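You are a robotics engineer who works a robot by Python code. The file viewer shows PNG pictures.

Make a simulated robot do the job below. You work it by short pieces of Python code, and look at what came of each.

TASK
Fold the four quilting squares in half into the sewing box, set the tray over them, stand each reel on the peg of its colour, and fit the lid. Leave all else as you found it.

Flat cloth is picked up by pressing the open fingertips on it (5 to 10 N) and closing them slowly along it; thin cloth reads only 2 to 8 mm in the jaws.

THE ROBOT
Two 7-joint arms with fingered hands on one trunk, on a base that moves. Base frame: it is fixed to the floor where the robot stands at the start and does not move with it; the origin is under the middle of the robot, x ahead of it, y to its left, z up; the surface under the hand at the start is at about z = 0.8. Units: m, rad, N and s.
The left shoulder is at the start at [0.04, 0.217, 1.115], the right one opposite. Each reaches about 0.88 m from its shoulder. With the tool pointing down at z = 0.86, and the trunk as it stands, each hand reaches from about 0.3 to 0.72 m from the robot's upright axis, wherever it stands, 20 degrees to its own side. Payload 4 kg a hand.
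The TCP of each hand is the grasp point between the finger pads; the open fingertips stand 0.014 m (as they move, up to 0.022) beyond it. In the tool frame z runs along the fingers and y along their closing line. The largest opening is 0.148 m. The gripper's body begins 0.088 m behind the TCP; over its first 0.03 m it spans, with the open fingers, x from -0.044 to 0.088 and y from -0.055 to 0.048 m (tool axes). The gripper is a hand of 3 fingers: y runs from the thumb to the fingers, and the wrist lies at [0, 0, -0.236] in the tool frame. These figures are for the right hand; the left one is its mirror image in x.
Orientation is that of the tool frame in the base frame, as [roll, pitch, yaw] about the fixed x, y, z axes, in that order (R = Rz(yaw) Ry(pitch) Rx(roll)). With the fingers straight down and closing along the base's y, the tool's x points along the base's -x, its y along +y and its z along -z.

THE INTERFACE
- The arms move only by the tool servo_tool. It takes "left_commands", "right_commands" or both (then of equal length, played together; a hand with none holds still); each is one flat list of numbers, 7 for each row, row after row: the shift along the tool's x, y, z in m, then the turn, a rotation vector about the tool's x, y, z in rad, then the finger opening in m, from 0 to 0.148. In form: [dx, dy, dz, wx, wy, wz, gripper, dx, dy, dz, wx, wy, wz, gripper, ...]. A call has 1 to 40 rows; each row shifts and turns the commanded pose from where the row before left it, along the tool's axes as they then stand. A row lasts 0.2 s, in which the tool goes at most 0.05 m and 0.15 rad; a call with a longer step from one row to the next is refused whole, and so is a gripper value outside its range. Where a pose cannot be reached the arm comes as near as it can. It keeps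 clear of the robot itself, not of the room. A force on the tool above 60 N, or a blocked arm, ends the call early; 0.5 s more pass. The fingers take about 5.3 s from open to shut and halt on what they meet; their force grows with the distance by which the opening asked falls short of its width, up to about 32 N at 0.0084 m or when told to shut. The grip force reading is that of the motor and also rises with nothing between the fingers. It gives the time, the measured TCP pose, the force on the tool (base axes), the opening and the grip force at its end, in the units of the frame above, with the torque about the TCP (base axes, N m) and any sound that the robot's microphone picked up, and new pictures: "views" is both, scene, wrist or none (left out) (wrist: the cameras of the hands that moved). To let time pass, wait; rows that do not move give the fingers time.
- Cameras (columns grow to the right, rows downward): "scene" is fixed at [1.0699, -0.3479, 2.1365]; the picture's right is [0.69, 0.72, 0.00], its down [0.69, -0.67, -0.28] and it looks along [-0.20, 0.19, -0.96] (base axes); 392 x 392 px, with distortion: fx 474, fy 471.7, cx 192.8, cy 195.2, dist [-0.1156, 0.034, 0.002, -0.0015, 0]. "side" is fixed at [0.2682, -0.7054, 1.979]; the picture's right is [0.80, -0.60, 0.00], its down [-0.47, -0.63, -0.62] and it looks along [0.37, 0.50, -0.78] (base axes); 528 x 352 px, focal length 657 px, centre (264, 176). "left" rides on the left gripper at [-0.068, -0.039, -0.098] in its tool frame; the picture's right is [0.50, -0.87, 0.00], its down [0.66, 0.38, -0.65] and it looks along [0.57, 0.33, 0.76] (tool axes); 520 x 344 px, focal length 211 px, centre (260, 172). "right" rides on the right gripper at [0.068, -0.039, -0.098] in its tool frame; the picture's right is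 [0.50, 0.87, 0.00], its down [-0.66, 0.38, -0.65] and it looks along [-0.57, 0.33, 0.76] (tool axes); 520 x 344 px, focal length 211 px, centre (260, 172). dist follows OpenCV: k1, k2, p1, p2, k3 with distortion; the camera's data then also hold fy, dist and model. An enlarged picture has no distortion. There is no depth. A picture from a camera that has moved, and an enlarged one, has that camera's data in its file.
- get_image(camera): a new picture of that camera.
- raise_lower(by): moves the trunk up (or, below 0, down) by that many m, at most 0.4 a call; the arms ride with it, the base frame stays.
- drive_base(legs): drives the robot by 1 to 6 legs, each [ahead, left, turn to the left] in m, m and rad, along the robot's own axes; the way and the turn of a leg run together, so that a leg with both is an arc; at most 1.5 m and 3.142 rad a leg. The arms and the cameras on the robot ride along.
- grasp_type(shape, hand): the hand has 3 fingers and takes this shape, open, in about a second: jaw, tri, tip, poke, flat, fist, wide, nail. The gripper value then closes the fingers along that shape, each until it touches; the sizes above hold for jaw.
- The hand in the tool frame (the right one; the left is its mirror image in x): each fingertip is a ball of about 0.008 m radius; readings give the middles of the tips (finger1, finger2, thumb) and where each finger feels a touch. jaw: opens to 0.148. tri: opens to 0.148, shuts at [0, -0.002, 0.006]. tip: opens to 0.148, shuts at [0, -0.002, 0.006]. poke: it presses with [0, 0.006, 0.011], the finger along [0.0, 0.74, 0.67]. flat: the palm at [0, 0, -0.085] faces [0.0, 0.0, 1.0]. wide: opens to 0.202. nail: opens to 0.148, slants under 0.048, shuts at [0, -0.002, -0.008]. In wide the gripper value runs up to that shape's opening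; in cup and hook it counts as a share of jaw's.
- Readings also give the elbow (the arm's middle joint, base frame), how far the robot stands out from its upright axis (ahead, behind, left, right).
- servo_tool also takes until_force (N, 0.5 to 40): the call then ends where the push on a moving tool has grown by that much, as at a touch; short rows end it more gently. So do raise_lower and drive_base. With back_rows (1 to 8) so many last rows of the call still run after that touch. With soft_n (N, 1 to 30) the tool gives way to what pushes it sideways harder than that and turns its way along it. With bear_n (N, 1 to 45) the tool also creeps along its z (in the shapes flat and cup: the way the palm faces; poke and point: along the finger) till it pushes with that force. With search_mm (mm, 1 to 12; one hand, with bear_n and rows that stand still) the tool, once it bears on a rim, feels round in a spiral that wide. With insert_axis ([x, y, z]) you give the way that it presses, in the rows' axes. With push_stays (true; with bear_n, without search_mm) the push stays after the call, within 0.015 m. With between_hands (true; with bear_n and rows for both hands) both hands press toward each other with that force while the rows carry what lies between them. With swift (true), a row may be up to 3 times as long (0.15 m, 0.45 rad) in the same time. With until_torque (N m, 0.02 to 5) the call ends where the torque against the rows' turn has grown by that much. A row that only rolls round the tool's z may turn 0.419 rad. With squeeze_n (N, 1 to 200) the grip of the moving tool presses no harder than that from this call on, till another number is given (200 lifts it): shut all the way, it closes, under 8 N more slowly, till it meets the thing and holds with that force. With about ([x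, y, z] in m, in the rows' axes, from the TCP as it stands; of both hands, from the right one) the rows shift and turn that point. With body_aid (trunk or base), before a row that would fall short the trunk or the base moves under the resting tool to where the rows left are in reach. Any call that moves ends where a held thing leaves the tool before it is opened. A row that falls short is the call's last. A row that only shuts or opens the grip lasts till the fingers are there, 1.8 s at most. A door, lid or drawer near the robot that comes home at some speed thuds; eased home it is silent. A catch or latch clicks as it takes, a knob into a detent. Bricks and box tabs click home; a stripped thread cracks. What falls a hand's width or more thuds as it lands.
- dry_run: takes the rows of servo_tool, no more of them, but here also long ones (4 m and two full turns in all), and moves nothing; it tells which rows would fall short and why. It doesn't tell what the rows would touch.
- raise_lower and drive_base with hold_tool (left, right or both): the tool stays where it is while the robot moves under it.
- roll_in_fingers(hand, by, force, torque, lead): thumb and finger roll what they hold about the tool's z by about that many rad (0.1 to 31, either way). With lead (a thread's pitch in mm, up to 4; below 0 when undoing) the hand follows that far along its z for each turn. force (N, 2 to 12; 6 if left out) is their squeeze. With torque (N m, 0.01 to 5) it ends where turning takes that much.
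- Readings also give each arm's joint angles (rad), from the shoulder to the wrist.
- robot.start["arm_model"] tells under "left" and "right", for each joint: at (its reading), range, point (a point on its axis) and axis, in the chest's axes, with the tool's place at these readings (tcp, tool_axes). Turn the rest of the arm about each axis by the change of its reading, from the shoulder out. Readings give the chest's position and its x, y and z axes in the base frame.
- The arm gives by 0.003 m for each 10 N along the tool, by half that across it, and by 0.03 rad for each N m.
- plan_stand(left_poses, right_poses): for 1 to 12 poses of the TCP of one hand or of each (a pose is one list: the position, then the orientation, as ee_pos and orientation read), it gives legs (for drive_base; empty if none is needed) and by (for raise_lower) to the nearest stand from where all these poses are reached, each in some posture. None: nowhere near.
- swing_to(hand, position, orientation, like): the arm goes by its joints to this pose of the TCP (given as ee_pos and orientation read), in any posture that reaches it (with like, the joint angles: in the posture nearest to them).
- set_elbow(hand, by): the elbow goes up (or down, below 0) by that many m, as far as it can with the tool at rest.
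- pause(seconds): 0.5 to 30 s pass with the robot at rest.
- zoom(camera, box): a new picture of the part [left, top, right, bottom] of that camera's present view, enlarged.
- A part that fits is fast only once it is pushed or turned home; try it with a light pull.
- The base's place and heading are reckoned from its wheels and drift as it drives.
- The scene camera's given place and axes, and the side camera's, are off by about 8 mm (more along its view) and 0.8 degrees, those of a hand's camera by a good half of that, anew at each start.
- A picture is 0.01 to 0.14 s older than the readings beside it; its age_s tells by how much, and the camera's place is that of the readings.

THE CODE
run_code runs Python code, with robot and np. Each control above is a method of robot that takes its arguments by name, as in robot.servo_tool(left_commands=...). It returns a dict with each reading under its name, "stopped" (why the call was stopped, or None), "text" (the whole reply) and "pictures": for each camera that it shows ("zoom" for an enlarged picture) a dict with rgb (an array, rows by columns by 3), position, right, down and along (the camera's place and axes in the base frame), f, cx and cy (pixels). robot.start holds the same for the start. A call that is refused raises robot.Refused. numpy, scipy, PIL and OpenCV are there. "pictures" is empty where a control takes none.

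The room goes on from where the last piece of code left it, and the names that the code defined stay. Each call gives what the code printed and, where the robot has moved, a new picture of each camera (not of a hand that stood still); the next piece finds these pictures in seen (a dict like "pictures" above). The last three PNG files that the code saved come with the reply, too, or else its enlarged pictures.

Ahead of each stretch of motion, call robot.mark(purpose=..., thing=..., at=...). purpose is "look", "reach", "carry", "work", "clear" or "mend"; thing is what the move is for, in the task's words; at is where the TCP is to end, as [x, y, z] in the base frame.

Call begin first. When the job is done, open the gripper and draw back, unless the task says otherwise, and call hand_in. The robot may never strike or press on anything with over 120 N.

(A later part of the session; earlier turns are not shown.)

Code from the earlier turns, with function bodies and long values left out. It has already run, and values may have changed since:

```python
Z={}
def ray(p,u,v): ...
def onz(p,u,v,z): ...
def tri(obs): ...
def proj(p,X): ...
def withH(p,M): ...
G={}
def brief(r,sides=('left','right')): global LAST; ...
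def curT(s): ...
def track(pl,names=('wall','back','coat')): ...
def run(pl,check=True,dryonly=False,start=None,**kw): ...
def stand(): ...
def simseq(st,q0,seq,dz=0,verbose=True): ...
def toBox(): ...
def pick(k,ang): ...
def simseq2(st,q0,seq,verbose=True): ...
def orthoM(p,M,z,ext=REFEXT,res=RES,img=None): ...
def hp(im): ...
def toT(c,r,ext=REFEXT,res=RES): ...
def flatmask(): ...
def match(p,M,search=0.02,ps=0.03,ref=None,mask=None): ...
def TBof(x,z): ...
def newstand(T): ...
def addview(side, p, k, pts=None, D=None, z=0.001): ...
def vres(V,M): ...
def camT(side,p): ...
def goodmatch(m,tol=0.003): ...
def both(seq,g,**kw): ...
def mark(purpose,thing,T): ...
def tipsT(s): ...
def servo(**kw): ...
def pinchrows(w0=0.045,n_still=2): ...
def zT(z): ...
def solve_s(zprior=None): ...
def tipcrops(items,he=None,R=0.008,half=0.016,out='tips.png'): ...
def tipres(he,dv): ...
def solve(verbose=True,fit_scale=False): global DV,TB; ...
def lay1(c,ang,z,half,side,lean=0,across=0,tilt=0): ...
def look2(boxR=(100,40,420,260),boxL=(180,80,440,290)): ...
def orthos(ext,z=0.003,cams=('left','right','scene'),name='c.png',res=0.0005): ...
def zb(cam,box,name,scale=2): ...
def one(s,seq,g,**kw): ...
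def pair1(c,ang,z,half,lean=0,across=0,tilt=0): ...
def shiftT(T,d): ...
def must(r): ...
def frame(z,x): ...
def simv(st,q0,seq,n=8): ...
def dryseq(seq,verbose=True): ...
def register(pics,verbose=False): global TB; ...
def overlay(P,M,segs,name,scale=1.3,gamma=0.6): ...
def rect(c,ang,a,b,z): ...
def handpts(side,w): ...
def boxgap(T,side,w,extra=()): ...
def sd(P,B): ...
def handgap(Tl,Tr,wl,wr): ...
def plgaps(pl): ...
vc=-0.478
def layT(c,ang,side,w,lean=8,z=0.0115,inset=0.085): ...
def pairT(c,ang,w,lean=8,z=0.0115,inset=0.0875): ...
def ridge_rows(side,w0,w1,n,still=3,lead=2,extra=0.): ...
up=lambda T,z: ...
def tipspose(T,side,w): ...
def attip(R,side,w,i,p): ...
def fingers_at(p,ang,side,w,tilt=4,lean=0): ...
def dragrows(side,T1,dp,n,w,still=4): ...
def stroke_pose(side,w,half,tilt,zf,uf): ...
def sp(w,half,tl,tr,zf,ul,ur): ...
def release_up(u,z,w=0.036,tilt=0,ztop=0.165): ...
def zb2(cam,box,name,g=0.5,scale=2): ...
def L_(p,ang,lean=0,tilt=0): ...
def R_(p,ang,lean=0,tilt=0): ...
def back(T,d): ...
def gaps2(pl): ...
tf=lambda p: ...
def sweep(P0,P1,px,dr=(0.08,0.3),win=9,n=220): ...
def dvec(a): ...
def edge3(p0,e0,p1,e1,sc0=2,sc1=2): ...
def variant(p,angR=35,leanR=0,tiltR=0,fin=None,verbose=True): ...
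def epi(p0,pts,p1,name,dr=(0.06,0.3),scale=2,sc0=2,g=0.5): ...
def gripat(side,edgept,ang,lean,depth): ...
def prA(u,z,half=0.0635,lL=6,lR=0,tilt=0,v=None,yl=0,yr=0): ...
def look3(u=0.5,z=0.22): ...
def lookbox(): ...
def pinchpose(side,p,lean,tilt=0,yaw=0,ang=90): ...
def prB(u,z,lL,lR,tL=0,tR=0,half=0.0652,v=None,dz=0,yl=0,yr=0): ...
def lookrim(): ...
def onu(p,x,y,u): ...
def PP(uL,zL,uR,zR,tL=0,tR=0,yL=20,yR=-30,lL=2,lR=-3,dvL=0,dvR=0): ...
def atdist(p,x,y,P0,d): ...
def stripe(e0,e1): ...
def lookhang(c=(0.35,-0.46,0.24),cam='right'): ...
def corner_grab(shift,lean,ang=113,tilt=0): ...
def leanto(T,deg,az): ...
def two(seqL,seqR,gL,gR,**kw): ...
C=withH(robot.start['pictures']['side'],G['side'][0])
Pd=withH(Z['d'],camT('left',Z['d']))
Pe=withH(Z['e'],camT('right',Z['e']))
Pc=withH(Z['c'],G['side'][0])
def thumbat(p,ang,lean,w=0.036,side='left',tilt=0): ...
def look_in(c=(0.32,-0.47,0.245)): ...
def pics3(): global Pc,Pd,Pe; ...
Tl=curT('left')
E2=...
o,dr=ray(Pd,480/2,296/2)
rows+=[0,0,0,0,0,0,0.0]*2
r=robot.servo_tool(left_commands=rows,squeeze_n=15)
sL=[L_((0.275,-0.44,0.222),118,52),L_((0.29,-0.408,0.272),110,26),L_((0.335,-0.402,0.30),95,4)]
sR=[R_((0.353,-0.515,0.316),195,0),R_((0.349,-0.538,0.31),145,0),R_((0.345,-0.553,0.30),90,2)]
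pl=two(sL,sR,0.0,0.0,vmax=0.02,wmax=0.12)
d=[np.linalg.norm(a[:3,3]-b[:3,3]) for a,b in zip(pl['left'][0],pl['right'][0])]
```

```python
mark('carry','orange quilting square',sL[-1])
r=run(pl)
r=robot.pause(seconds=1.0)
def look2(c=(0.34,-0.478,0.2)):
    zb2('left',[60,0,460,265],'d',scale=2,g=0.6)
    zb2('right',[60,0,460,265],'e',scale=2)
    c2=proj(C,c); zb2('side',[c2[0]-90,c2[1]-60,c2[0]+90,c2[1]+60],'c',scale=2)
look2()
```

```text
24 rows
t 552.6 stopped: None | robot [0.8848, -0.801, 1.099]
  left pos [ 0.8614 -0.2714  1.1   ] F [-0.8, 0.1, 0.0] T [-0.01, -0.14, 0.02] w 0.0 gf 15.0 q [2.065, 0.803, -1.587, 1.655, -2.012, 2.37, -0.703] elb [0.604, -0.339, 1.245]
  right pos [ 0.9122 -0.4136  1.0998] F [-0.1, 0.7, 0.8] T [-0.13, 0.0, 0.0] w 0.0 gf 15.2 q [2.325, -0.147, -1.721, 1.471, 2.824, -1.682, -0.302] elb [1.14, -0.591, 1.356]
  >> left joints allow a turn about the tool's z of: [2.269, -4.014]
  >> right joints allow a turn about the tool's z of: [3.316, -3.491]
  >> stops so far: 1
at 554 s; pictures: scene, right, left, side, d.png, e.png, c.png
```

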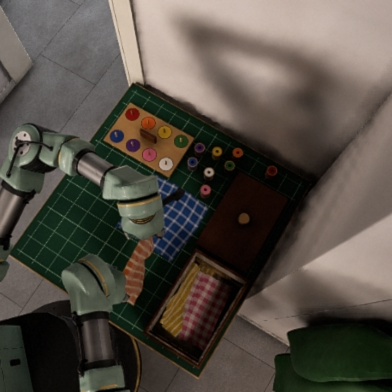

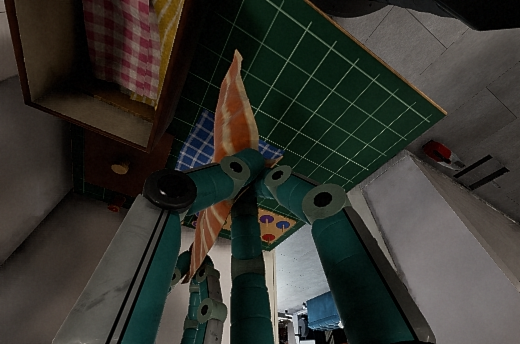

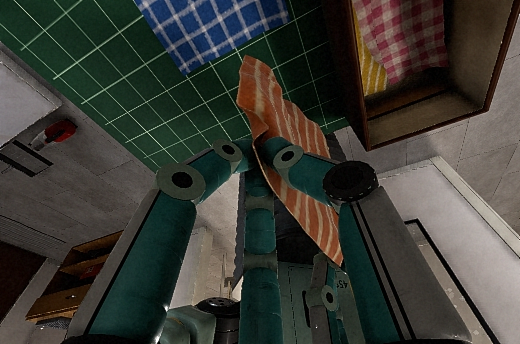

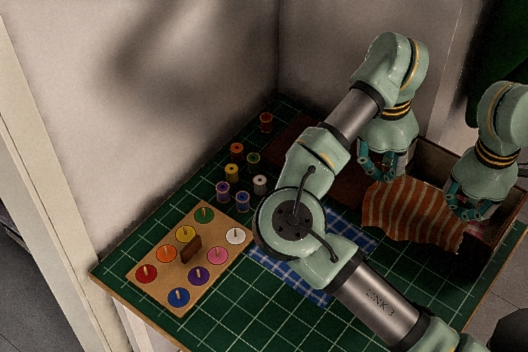

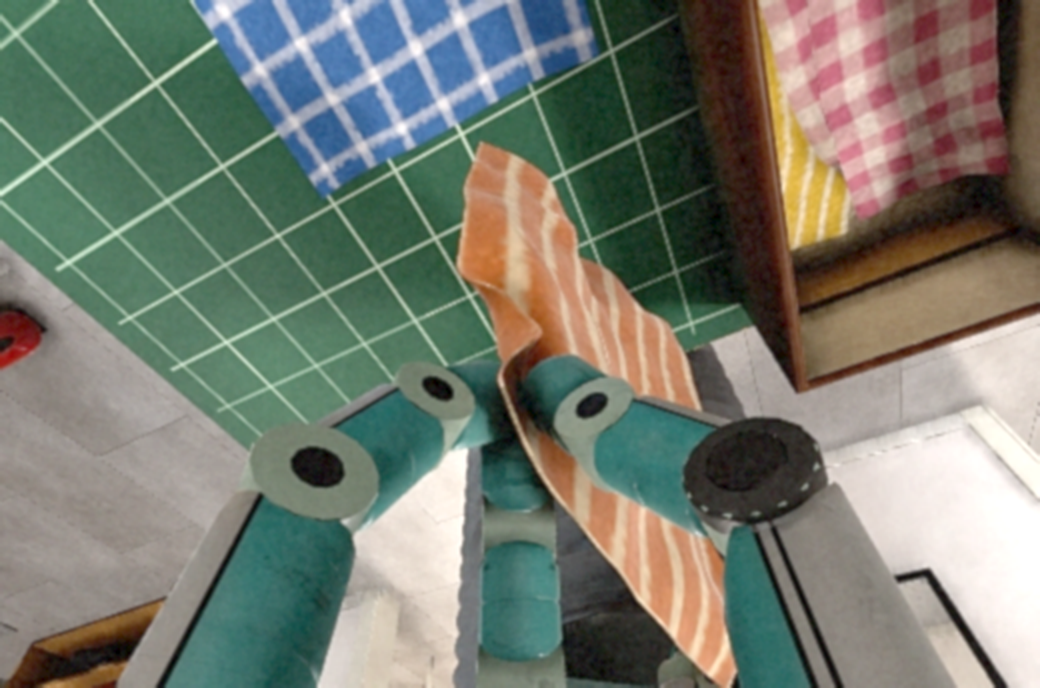

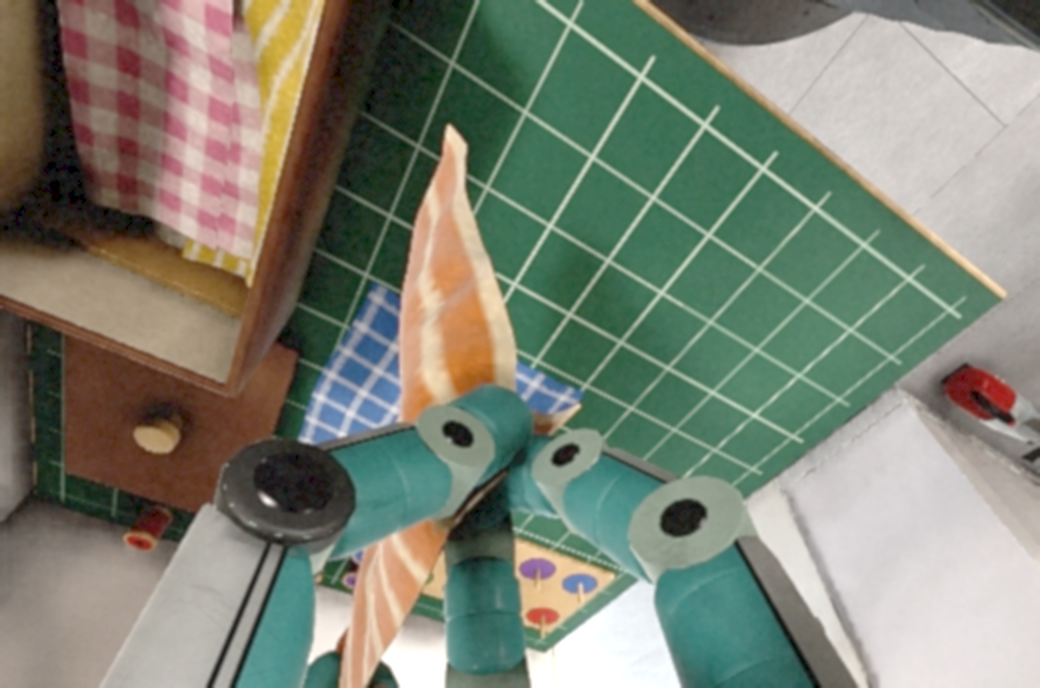

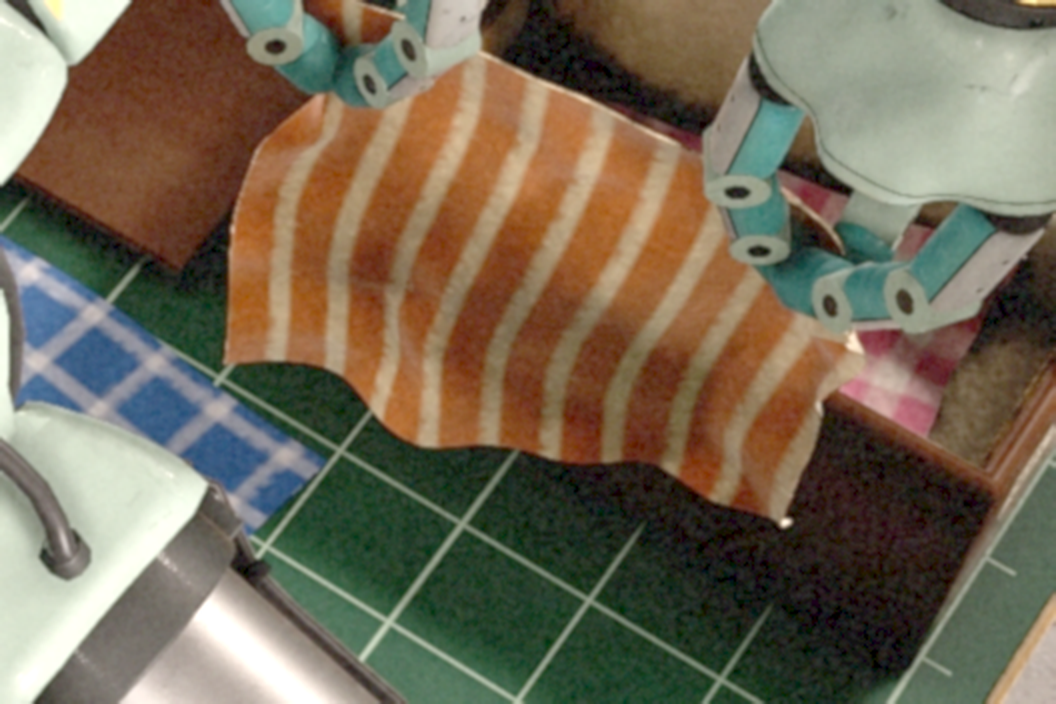

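```python
pics3()
print('K1',tri([(Pd,482/2,143/2),(Pc,224/2,362/2)]),'K4',tri([(Pe,449/2,124/2),(Pc,785/2,522/2)]))
E=edge3(Pc,[(490,55),(560,88),(640,125),(700,158)],Pd,[(520,440),(560,510),(620,575),(680,640),(725,688)])
print(tipsT('left'),tipsT('right'))
lookbox()
```

```text
K1 (array([ 0.3281, -0.3865,  0.125 ]), [0.0, 0.0]) K4 (array([ 0.3873, -0.5589,  0.1215]), [0.0006, 0.0006])
[490.  55.] [620. 575.] [ 0.3424 -0.4416  0.3151] 0.0001
[560.  88.] [652. 610.] [ 0.3446 -0.4631  0.3144] 0.0001
[640. 125.] [684. 644.] [ 0.3472 -0.4873  0.3139] 0.0
[700. 158.] [701. 662.] [ 0.3485 -0.5058  0.3122] 0.0001
[[ 0.3297 -0.3983  0.2912]
 [ 0.3307 -0.4086  0.2929]
 [ 0.3439 -0.4023  0.2913]] [[ 0.341  -0.5438  0.299 ]
 [ 0.3493 -0.5401  0.2922]
 [ 0.3482 -0.5529  0.2956]]
at 558 s; pictures: a.png, b.png, c.png
```

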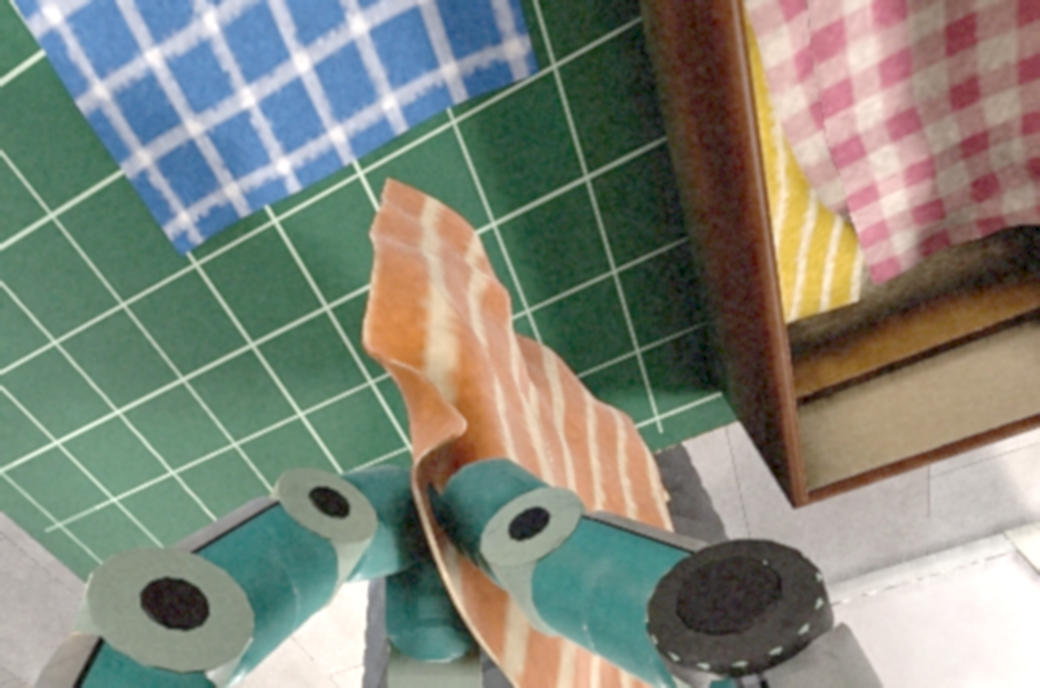

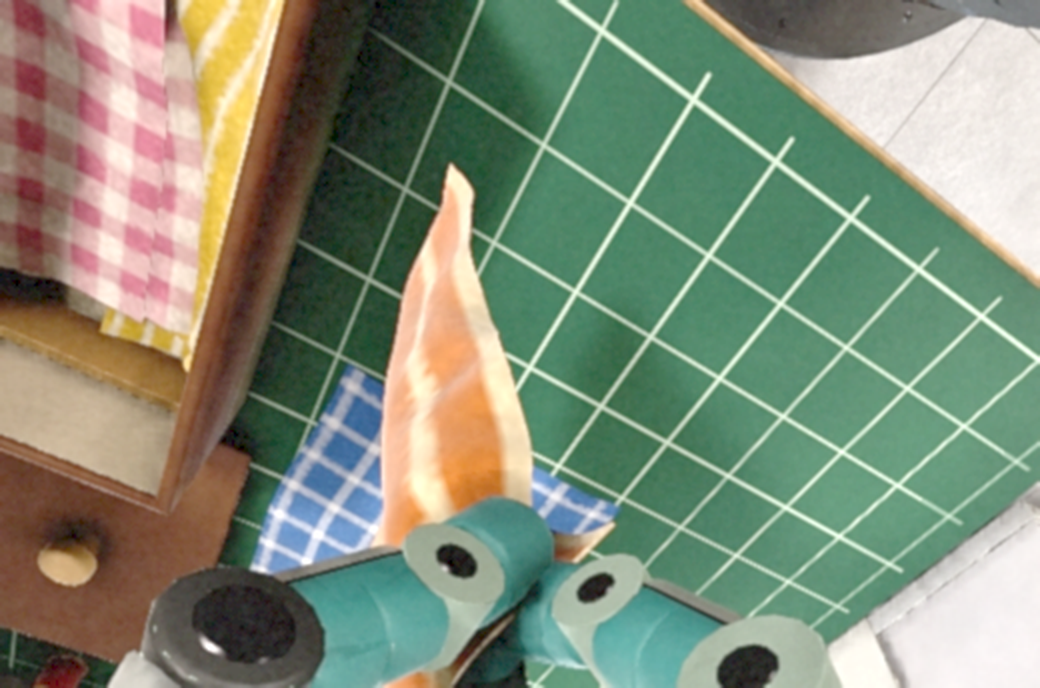

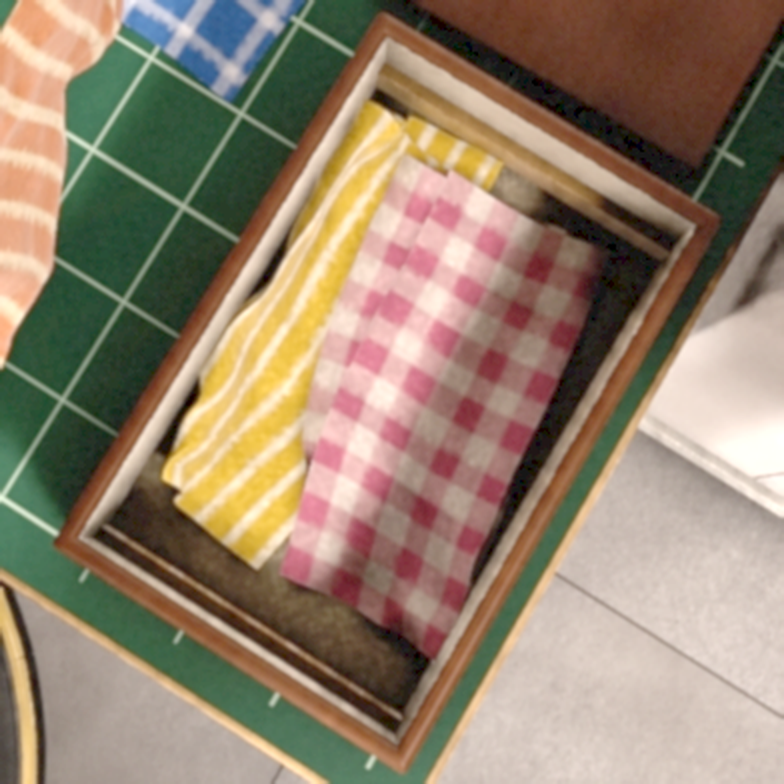

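```python
vL,vR=vc+0.076,vc-0.076
for yL,yR in [(0,0),(10,-10),(20,-20),(30,-30)]:
    for (u,z,t) in [(0.555,0.11,6),(0.53,0.075,0),(0.495,0.048,0),(0.49,0.048,-4)]:
        P=PP(u,z,u,z,t,t,yL,yR,-2,-2)
        print(yL,yR,u,z,t,boxgap(P[0],'left',0),boxgap(P[1],'right',0),boxgap(P[0],'left',0.03),boxgap(P[1],'right',0.03),handgap(*P,0.03,0.03))
```

```text
0 0 0.555 0.11 6 (0.0132, '+v') (0.0132, '-v') (0.0052, '+v') (0.0052, '-v') 0.0407
0 0 0.53 0.075 0 (0.0021, '+v') (0.0021, '-v') (-0.0043, '+v') (-0.0043, '-v') 0.0407
0 0 0.495 0.048 0 (-0.0014, '+v') (-0.0014, '-v') (-0.0071, '+v') (-0.0071, '-v') 0.0407
0 0 0.49 0.048 -4 (-0.0014, '+v') (-0.0014, '-v') (-0.0071, '+v') (-0.0071, '-v') 0.0407
10 -10 0.555 0.11 6 (0.0149, '+u') (0.0149, '+u') (0.0076, '+u') (0.0076, '+u') 0.0327
10 -10 0.53 0.075 0 (0.0059, '+v') (0.0059, '-v') (0.0006, '+v') (0.0006, '-v') 0.0327
10 -10 0.495 0.048 0 (0.0032, '+v') (0.0032, '-v') (-0.0018, '+v') (-0.0018, '-v') 0.0327
10 -10 0.49 0.048 -4 (0.0032, '+v') (0.0032, '-v') (-0.0018, '+v') (-0.0018, '-v') 0.0327
20 -20 0.555 0.11 6 (0.0159, '+u') (0.0159, '+u') (0.0089, '+u') (0.0089, '+u') 0.0276
20 -20 0.53 0.075 0 (0.0107, '+v') (0.0107, '-v') (0.0066, '+v') (0.0066, '-v') 0.0276
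20 -20 0.495 0.048 0 (0.0002, '-u') (0.0002, '-u') (-0.0048, '-u') (-0.0048, '-u') 0.0276
20 -20 0.49 0.048 -4 (-0.0011, '-u') (-0.0011, '-u') (-0.0061, '-u') (-0.0061, '-u') 0.0276
30 -30 0.555 0.11 6 (0.0176, '+u') (0.0176, '+u') (0.0109, '+u') (0.0109, '+u') 0.0255
30 -30 0.53 0.075 0 (0.0167, '+v') (0.0167, '-v') (0.0135, '+v') (0.0135, '-v') 0.0255
30 -30 0.495 0.048 0 (-0.004, '-u') (-0.004, '-u') (-0.0096, '-u') (-0.0096, '-u') 0.0255
30 -30 0.49 0.048 -4 (-0.0053, '-u') (-0.0053, '-u') (-0.0109, '-u') (-0.0109, '-u') 0.0255
at 558 s; pictures: none, as the robot has not moved
```

```python
seq=[PP(0.385,0.312,0.385,0.312,0,0,10,-8,1,0),PP(0.47,0.312,0.455,0.312,0,0,18,-17,-1,-2),PP(0.481,0.27,0.461,0.27,0,0,20,-20,-2,-2),PP(0.481,0.215,0.461,0.215,0,0,20,-20,-2,-2)]
pl=both(seq,0.0,vmax=0.018,wmax=0.1,ramp=4); gaps2(pl); run(pl,dryonly=True); print(track(pl))
seq2=seq+[PP(0.51,0.19,0.50,0.19,0,0,20,-20,-2,-2),PP(0.555,0.14,0.555,0.14,4,4,20,-20,-2,-2),PP(0.555,0.11,0.555,0.11,6,6,20,-20,-2,-2),PP(0.53,0.07,0.53,0.07,0,0,20,-20,-2,-2),PP(0.502,0.048,0.502,0.048,-3,-3,20,-20,-2,-2)]
pl2=both(seq2,0.0,vmax=0.03,wmax=0.1,ramp=4); gaps2(pl2); run(pl2,dryonly=True); print(track(pl2))
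```

```text
arm gap -0.015 hand gap 0.0421 box {'left': (0.0898, '-u'), 'right': (0.0868, '-u')} room {'left': {'coat': 0.2, 'back': 0.107, 'wall': 0.343}, 'right': {'coat': 0.132, 'back': 0.176, 'wall': 0.502}} rows 16
DRY 16 rows: every row is in reach
{'left': (array([ 1.82,  0.46, -1.54,  1.39, -2.18,  2.19, -0.3 ]), array([ 0.205, -0.405,  0.4  ]), {'wall': 0.343, 'back': 0.107, 'coat': 0.2}), 'right': (array([ 1.92,  0.04, -1.58,  1.51,  2.59, -1.99,  0.16]), array([ 0.621, -0.772,  0.438]), {'wall': 0.502, 'back': 0.176, 'coat': 0.132})}
arm gap -0.025 hand gap 0.0371 box {'left': (0.0088, '+v'), 'right': (0.0088, '-v')} room {'left': {'coat': 0.149, 'back': 0.054, 'wall': 0.343}, 'right': {'coat': 0.101, 'back': 0.122, 'wall': 0.503}} rows 19
DRY 19 rows: every row is in reach
{'left': (array([ 1.51,  0.4 , -1.56,  1.34, -2.29,  1.96, -0.17]), array([ 0.233, -0.407,  0.295]), {'wall': 0.343, 'back': 0.054, 'coat': 0.149}), 'right': (array([ 1.53,  0.14, -1.6 ,  1.56,  2.18, -1.86,  0.03]), array([ 0.662, -0.781,  0.299]), {'wall': 0.503, 'back': 0.122, 'coat': 0.101})}
at 561 s; pictures: scene, side
```

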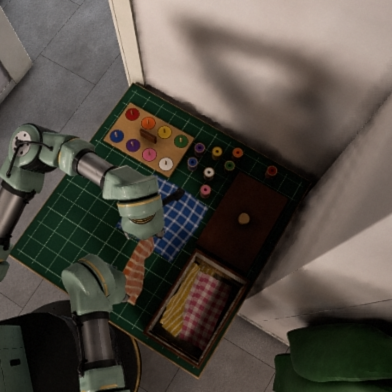

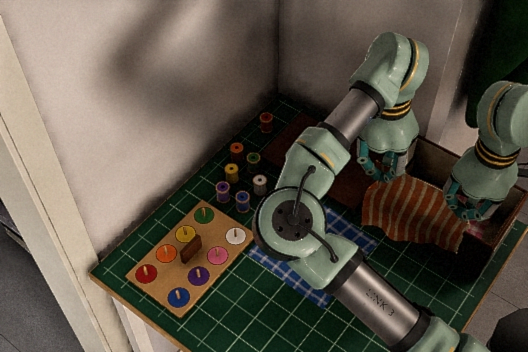

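```python
seq=[PP(0.385,0.312,0.385,0.312,0,0,10,-8,2,1),PP(0.47,0.312,0.455,0.312,0,0,18,-17,1,0),PP(0.481,0.27,0.461,0.27,0,0,20,-20,1,0),PP(0.481,0.218,0.461,0.218,0,0,20,-20,1,0)]
pl=both(seq,0.0,vmax=0.018,wmax=0.1,ramp=4); gaps2(pl)
mark('carry','orange quilting square',seq[-1][0])
r=run(pl); r=robot.pause(seconds=1.0); brief(r)
look3(0.48,0.12)
```

```text
arm gap 0.003 hand gap 0.0476 box {'left': (0.0925, '-u'), 'right': (0.0898, '-u')} room {'left': {'coat': 0.199, 'back': 0.1, 'wall': 0.342}, 'right': {'coat': 0.15, 'back': 0.177, 'wall': 0.512}} rows 16
16 rows
t 565.1 stopped: None | robot [0.8848, -0.801, 1.099]
  left pos [ 0.9993 -0.2319  1.0245] F [0.3, -1.2, 0.1] T [-0.03, 0.0, 0.0] w 0.0 gf 15.4 q [1.841, 0.473, -1.548, 1.372, -2.115, 2.182, -0.314] elb [0.733, -0.311, 1.205]
  right pos [ 1.0212 -0.3819  1.0232] F [-0.2, 1.9, 0.4] T [-0.08, 0.01, 0.04] w 0.0 gf 15.1 q [2.108, 0.042, -1.806, 1.566, 2.613, -1.663, -0.063] elb [1.227, -0.573, 1.296]
  >> left joints allow a turn about the tool's z of: [2.793, -3.665]
  >> right joints allow a turn about the tool's z of: [3.491, -3.84]
  >> stops so far: 1
t 566.1 stopped: None | robot [0.8848, -0.801, 1.099]
  left pos [ 0.9993 -0.2318  1.0244] F [0.3, -1.2, 0.1] T [-0.06, 0.01, 0.0] w 0.0 gf 14.7 q [1.841, 0.473, -1.548, 1.37, -2.115, 2.182, -0.314] elb [0.733, -0.311, 1.205]
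  right pos [ 1.0212 -0.3819  1.0233] F [0.0, 2.0, 0.3] T [-0.1, 0.06, 0.04] w 0.0 gf 14.9 q [2.108, 0.042, -1.806, 1.566, 2.615, -1.663, -0.065] elb [1.227, -0.573, 1.296]
  >> stops so far: 1
at 567 s; pictures: scene, right, left, side, c.png, a.png, b.png
```

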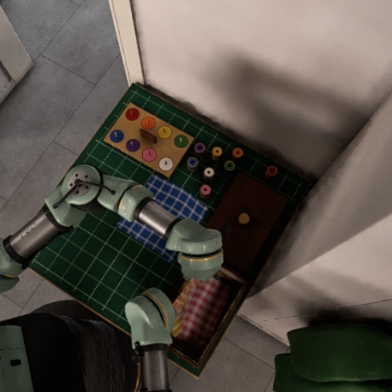

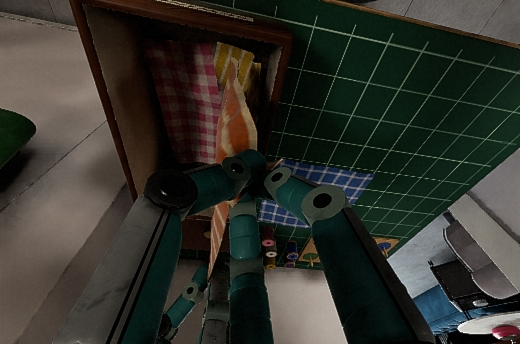

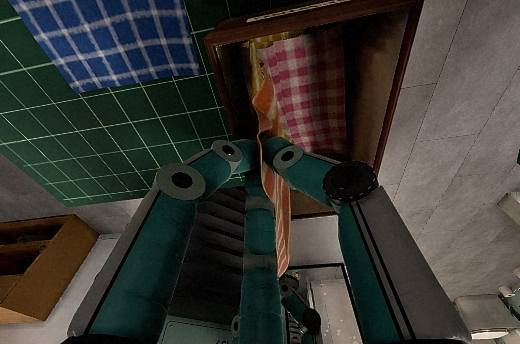

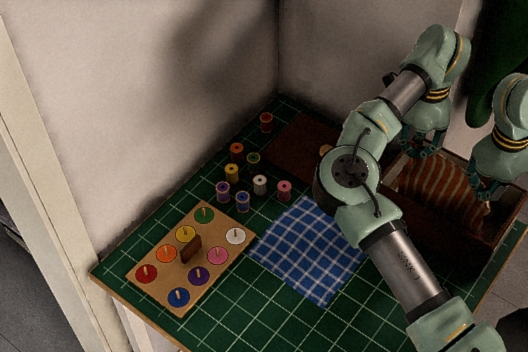

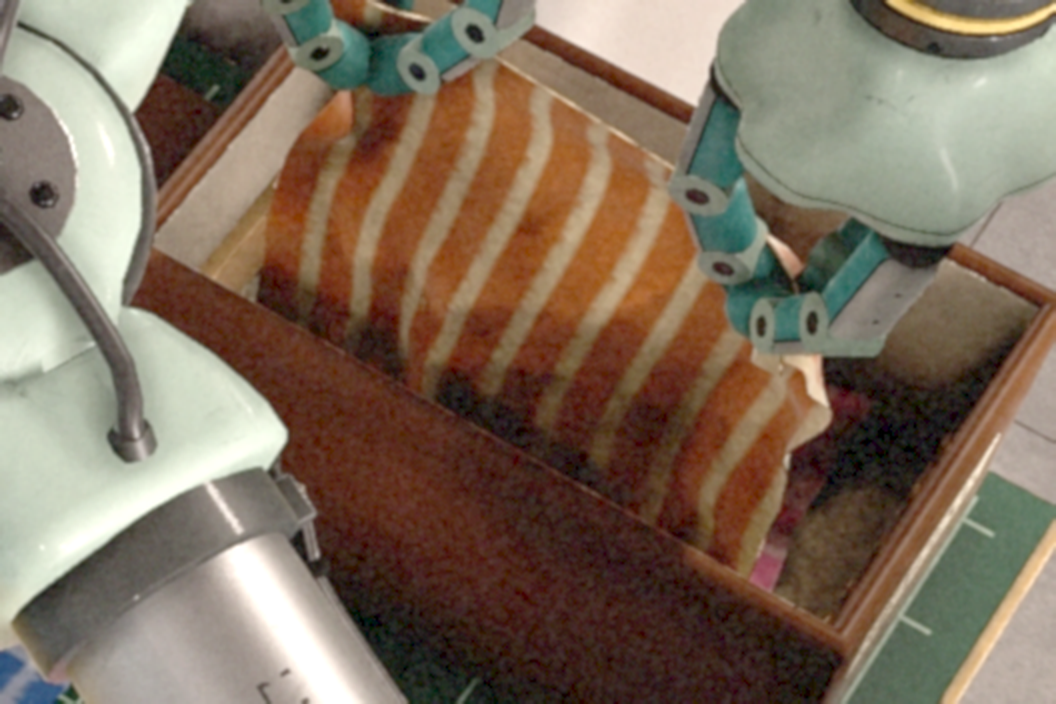

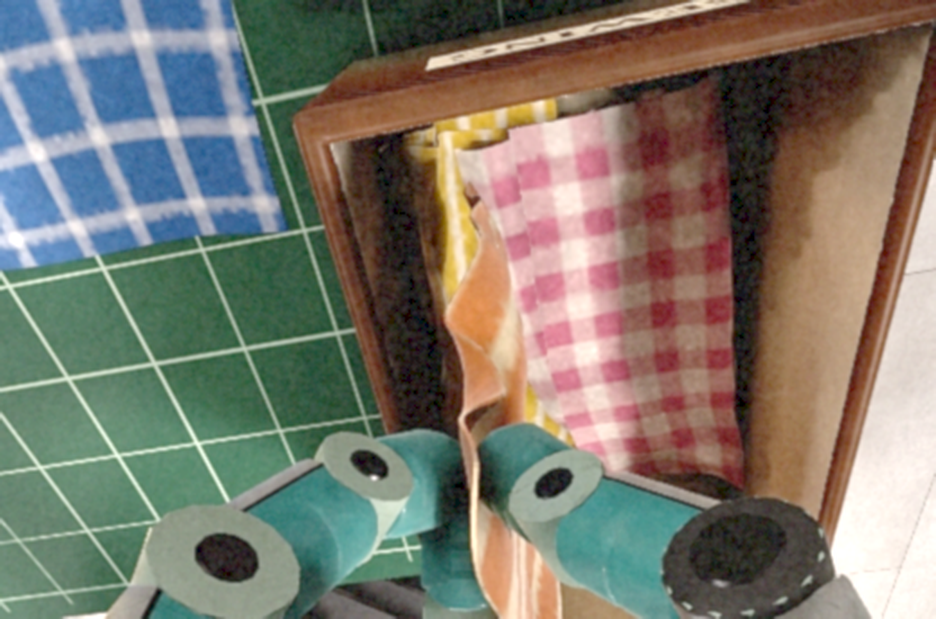

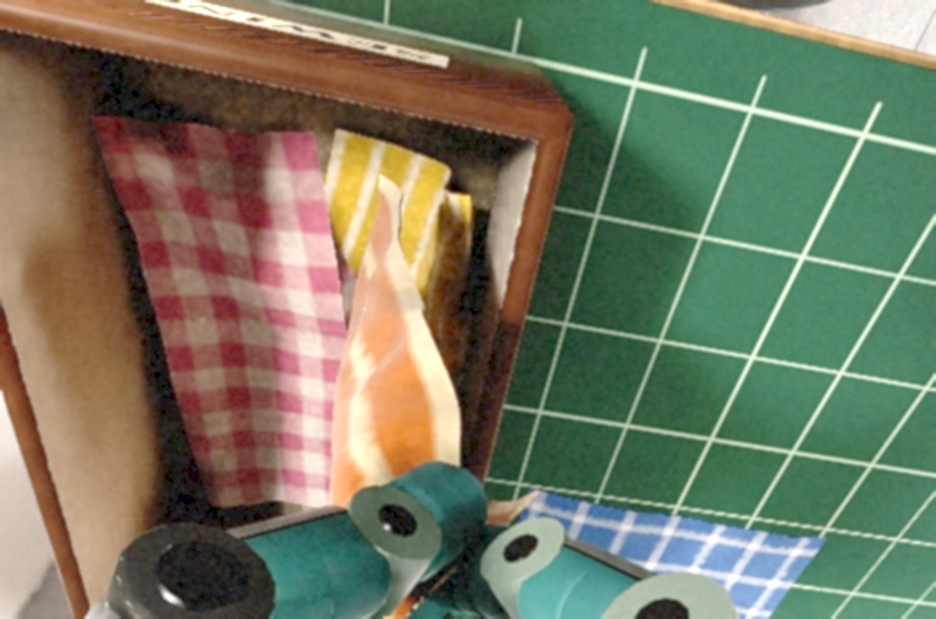

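```python
Pa=withH(Z['a'],camT('left',Z['a'])); Pb=withH(Z['b'],camT('right',Z['b']))
for z in (0.04,0.05): print(z,onz(Pa,468/1.8,182/1.8,z),onz(Pb,382/1.8,176/1.8,z))
for z in (0.02,): print('pink',onz(Pa,455/1.8,150/1.8,z),onz(Pa,505/1.8,128/1.8,z),onz(Pb,313/1.8,133/1.8,z),'yellow',onz(Pb,335/1.8,130/1.8,0.01),onz(Pb,447/1.8,165/1.8,0.02))
```

```text
0.04 [ 0.479  -0.3893  0.04  ] [ 0.4937 -0.5663  0.04  ]
0.05 [ 0.4795 -0.387   0.05  ] [ 0.4929 -0.5687  0.05  ]
pink [ 0.475  -0.3817  0.02  ] [ 0.4957 -0.3776  0.02  ] [ 0.5231 -0.5719  0.02  ] yellow [ 0.5161 -0.5725  0.01  ] [ 0.4698 -0.5703  0.02  ]
at 567 s; pictures: none, as the robot has not moved
```

```python
seq=[PP(0.482,0.199,0.463,0.193,0,0,20,-20,1,0),PP(0.505,0.188,0.492,0.181,0,0,20,-20,1,0),PP(0.532,0.168,0.527,0.162,2,2,20,-20,1,0)]
pl=both(seq,0.0,vmax=0.01,wmax=0.1,ramp=2); gaps2(pl)
mark('work','orange quilting square',PP(0.502,0.048,0.502,0.048)[0])
r=run(pl)
look3(0.5,0.1)
```

```text
arm gap -0.0 hand gap 0.0454 box {'left': (0.054, '+v'), 'right': (0.0496, '-v')} room {'left': {'coat': 0.159, 'back': 0.067, 'wall': 0.341}, 'right': {'coat': 0.123, 'back': 0.137, 'wall': 0.512}} rows 11
11 rows
t 569.8 stopped: None | robot [0.8848, -0.801, 1.099]
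  left pos [ 1.0494 -0.2186  0.974 ] F [-0.1, -0.4, 0.1] T [-0.11, -0.06, 0.0] w 0.0 gf 15.0 q [1.731, 0.365, -1.532, 1.243, -2.143, 2.056, -0.272] elb [0.776, -0.31, 1.172]
  right pos [ 1.0844 -0.3645  0.9677] F [-0.6, 1.0, -0.7] T [-0.01, -0.06, 0.04] w 0.0 gf 15.5 q [1.988, 0.133, -1.862, 1.581, 2.45, -1.639, -0.133] elb [1.266, -0.5711, 1.254]
  >> left joints allow a turn about the tool's z of: [2.793, -3.665]
  >> right joints allow a turn about the tool's z of: [3.665, -3.665]
  >> stops so far: 1
at 571 s; pictures: scene, right, left, side, c.png, a.png, b.png
```

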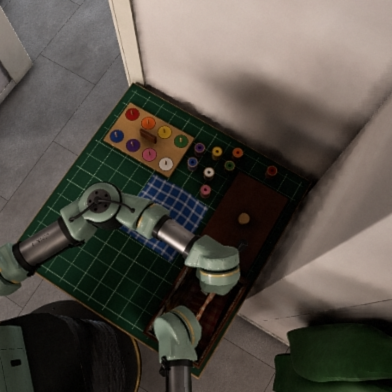

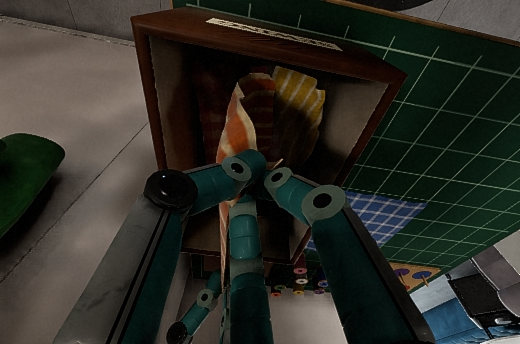

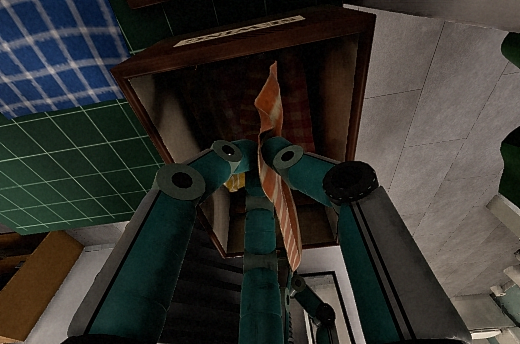

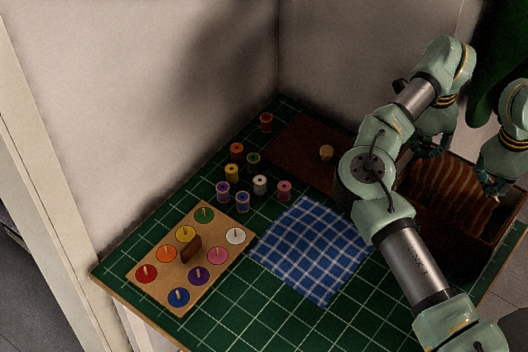

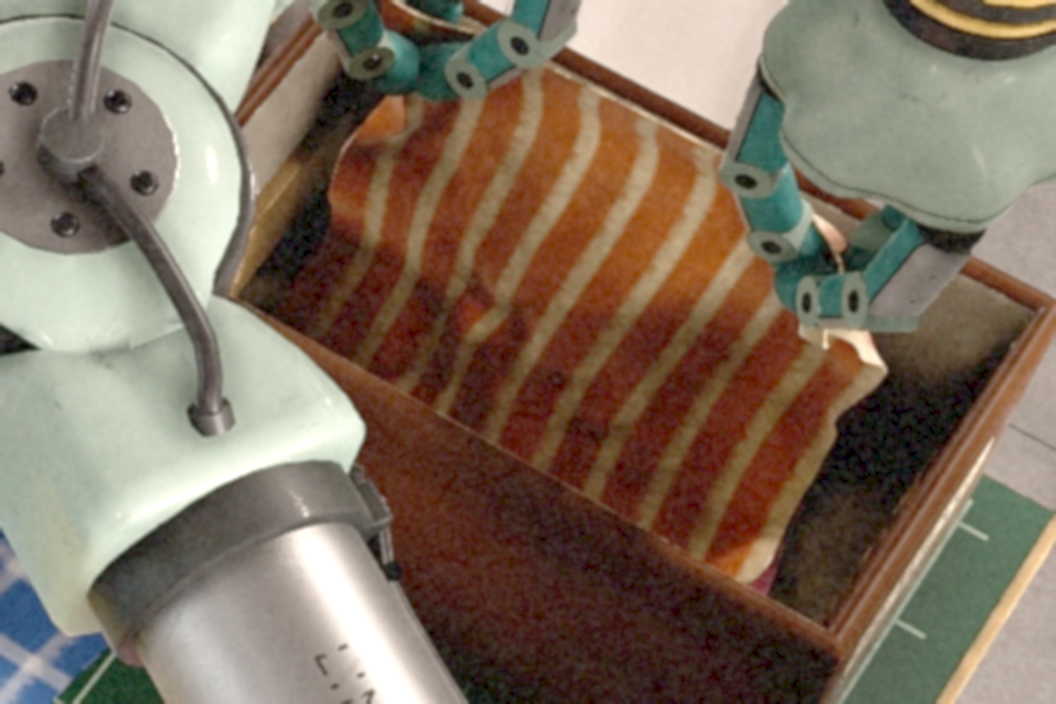

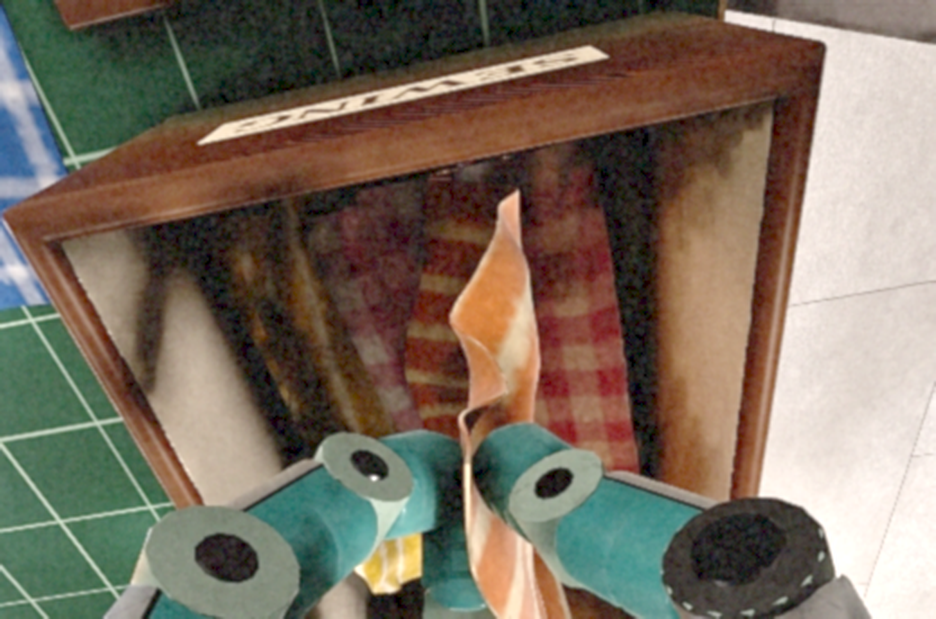

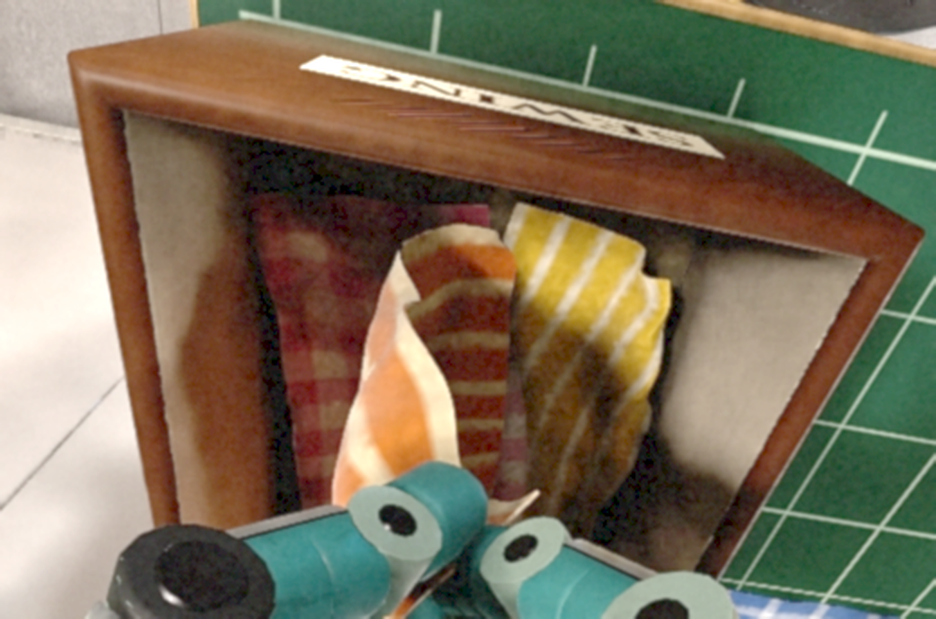

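```python
Pa=withH(Z['a'],camT('left',Z['a'])); Pb=withH(Z['b'],camT('right',Z['b']))
for z in (0.025,):
    print([np.round(onz(Pa,x/1.8,y/1.8,z),3) for x,y in [(430,180),(420,250),(408,330),(415,420)]])
    print([np.round(onz(Pb,x/1.8,y/1.8,z),3) for x,y in [(465,225),(515,260),(510,340),(503,440)]])
zb2('right',[190,45,320,135],'e',scale=2,g=0.45); zb2('left',[190,40,340,140],'d',scale=2,g=0.4)
```

```text
[array([ 0.525, -0.378,  0.025]), array([ 0.517, -0.4  ,  0.025]), array([ 0.506, -0.428,  0.025]), array([ 0.499, -0.467,  0.025])]
[array([ 0.532, -0.567,  0.025]), array([ 0.513, -0.559,  0.025]), array([ 0.508, -0.53 ,  0.025]), array([ 0.502, -0.486,  0.025])]
at 574 s; pictures: e.png, d.png
```

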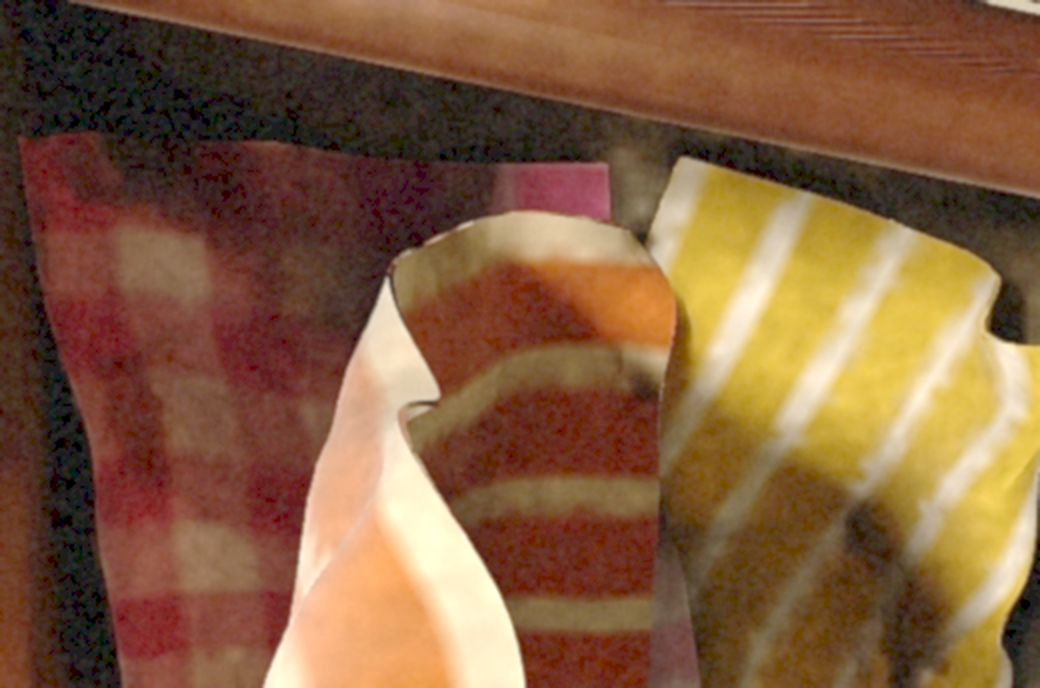

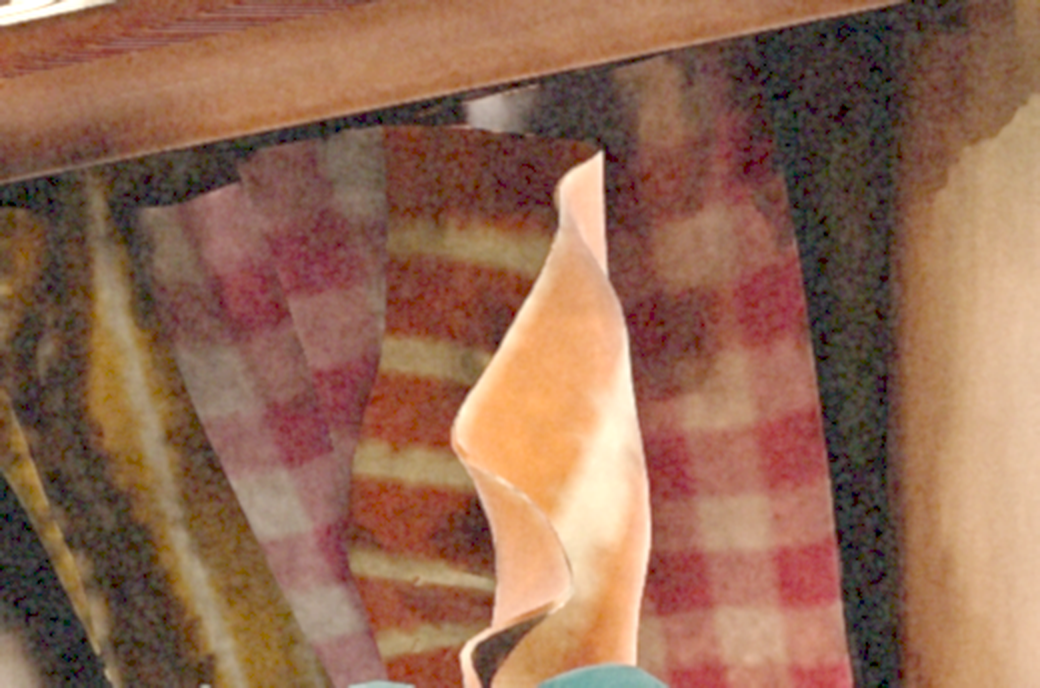

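```python
seq=[PP(0.52,0.177,0.519,0.171,1,1,20,-20,1,0,-0.002,-0.002),PP(0.487,0.176,0.492,0.170,0,0,20,-20,1,0,-0.003,-0.003)]
pl=both(seq,0.0,vmax=0.01,wmax=0.1,ramp=2); gaps2(pl)
r=run(pl)
def lookin():
    c=proj(C,[0.5,-0.478,0.1]); x=min(c[0],528-85); zb2('side',[x-85,c[1]-57,x+85,c[1]+57],'c',scale=2)
    zb2('left',[150,20,380,175],'a',scale=2,g=0.42); zb2('right',[140,20,370,175],'b',scale=2,g=0.42)
    global Pa,Pb,Pc
    Pa=withH(Z['a'],camT('left',Z['a'])); Pb=withH(Z['b'],camT('right',Z['b'])); Pc=withH(Z['c'],G['side'][0])
lookin()
```

```text
arm gap -0.002 hand gap 0.0447 box {'left': (0.055, '-u'), 'right': (0.0516, '-v')} room {'left': {'coat': 0.161, 'back': 0.069, 'wall': 0.343}, 'right': {'coat': 0.124, 'back': 0.138, 'wall': 0.515}} rows 6
6 rows
t 578.6 stopped: None | robot [0.8848, -0.801, 1.099]
  left pos [ 1.0061 -0.2328  0.9811] F [1.9, -1.3, 0.5] T [-0.17, 0.16, -0.01] w 0.0 gf 14.7 q [1.745, 0.473, -1.522, 1.41, -2.159, 2.124, -0.25] elb [0.736, -0.305, 1.175]
  right pos [ 1.0523 -0.3768  0.9751] F [-0.3, 2.6, 0.3] T [-0.06, 0.11, 0.06] w 0.0 gf 15.4 q [2.009, 0.098, -1.841, 1.614, 2.48, -1.616, -0.082] elb [1.253, -0.567, 1.263]
  >> left joints allow a turn about the tool's z of: [2.793, -3.665]
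  >> right joints allow a turn about the tool's z of: [3.665, -3.84]
  >> stops so far: 1
at 580 s; pictures: scene, right, left, side, c.png, a.png, b.png
```

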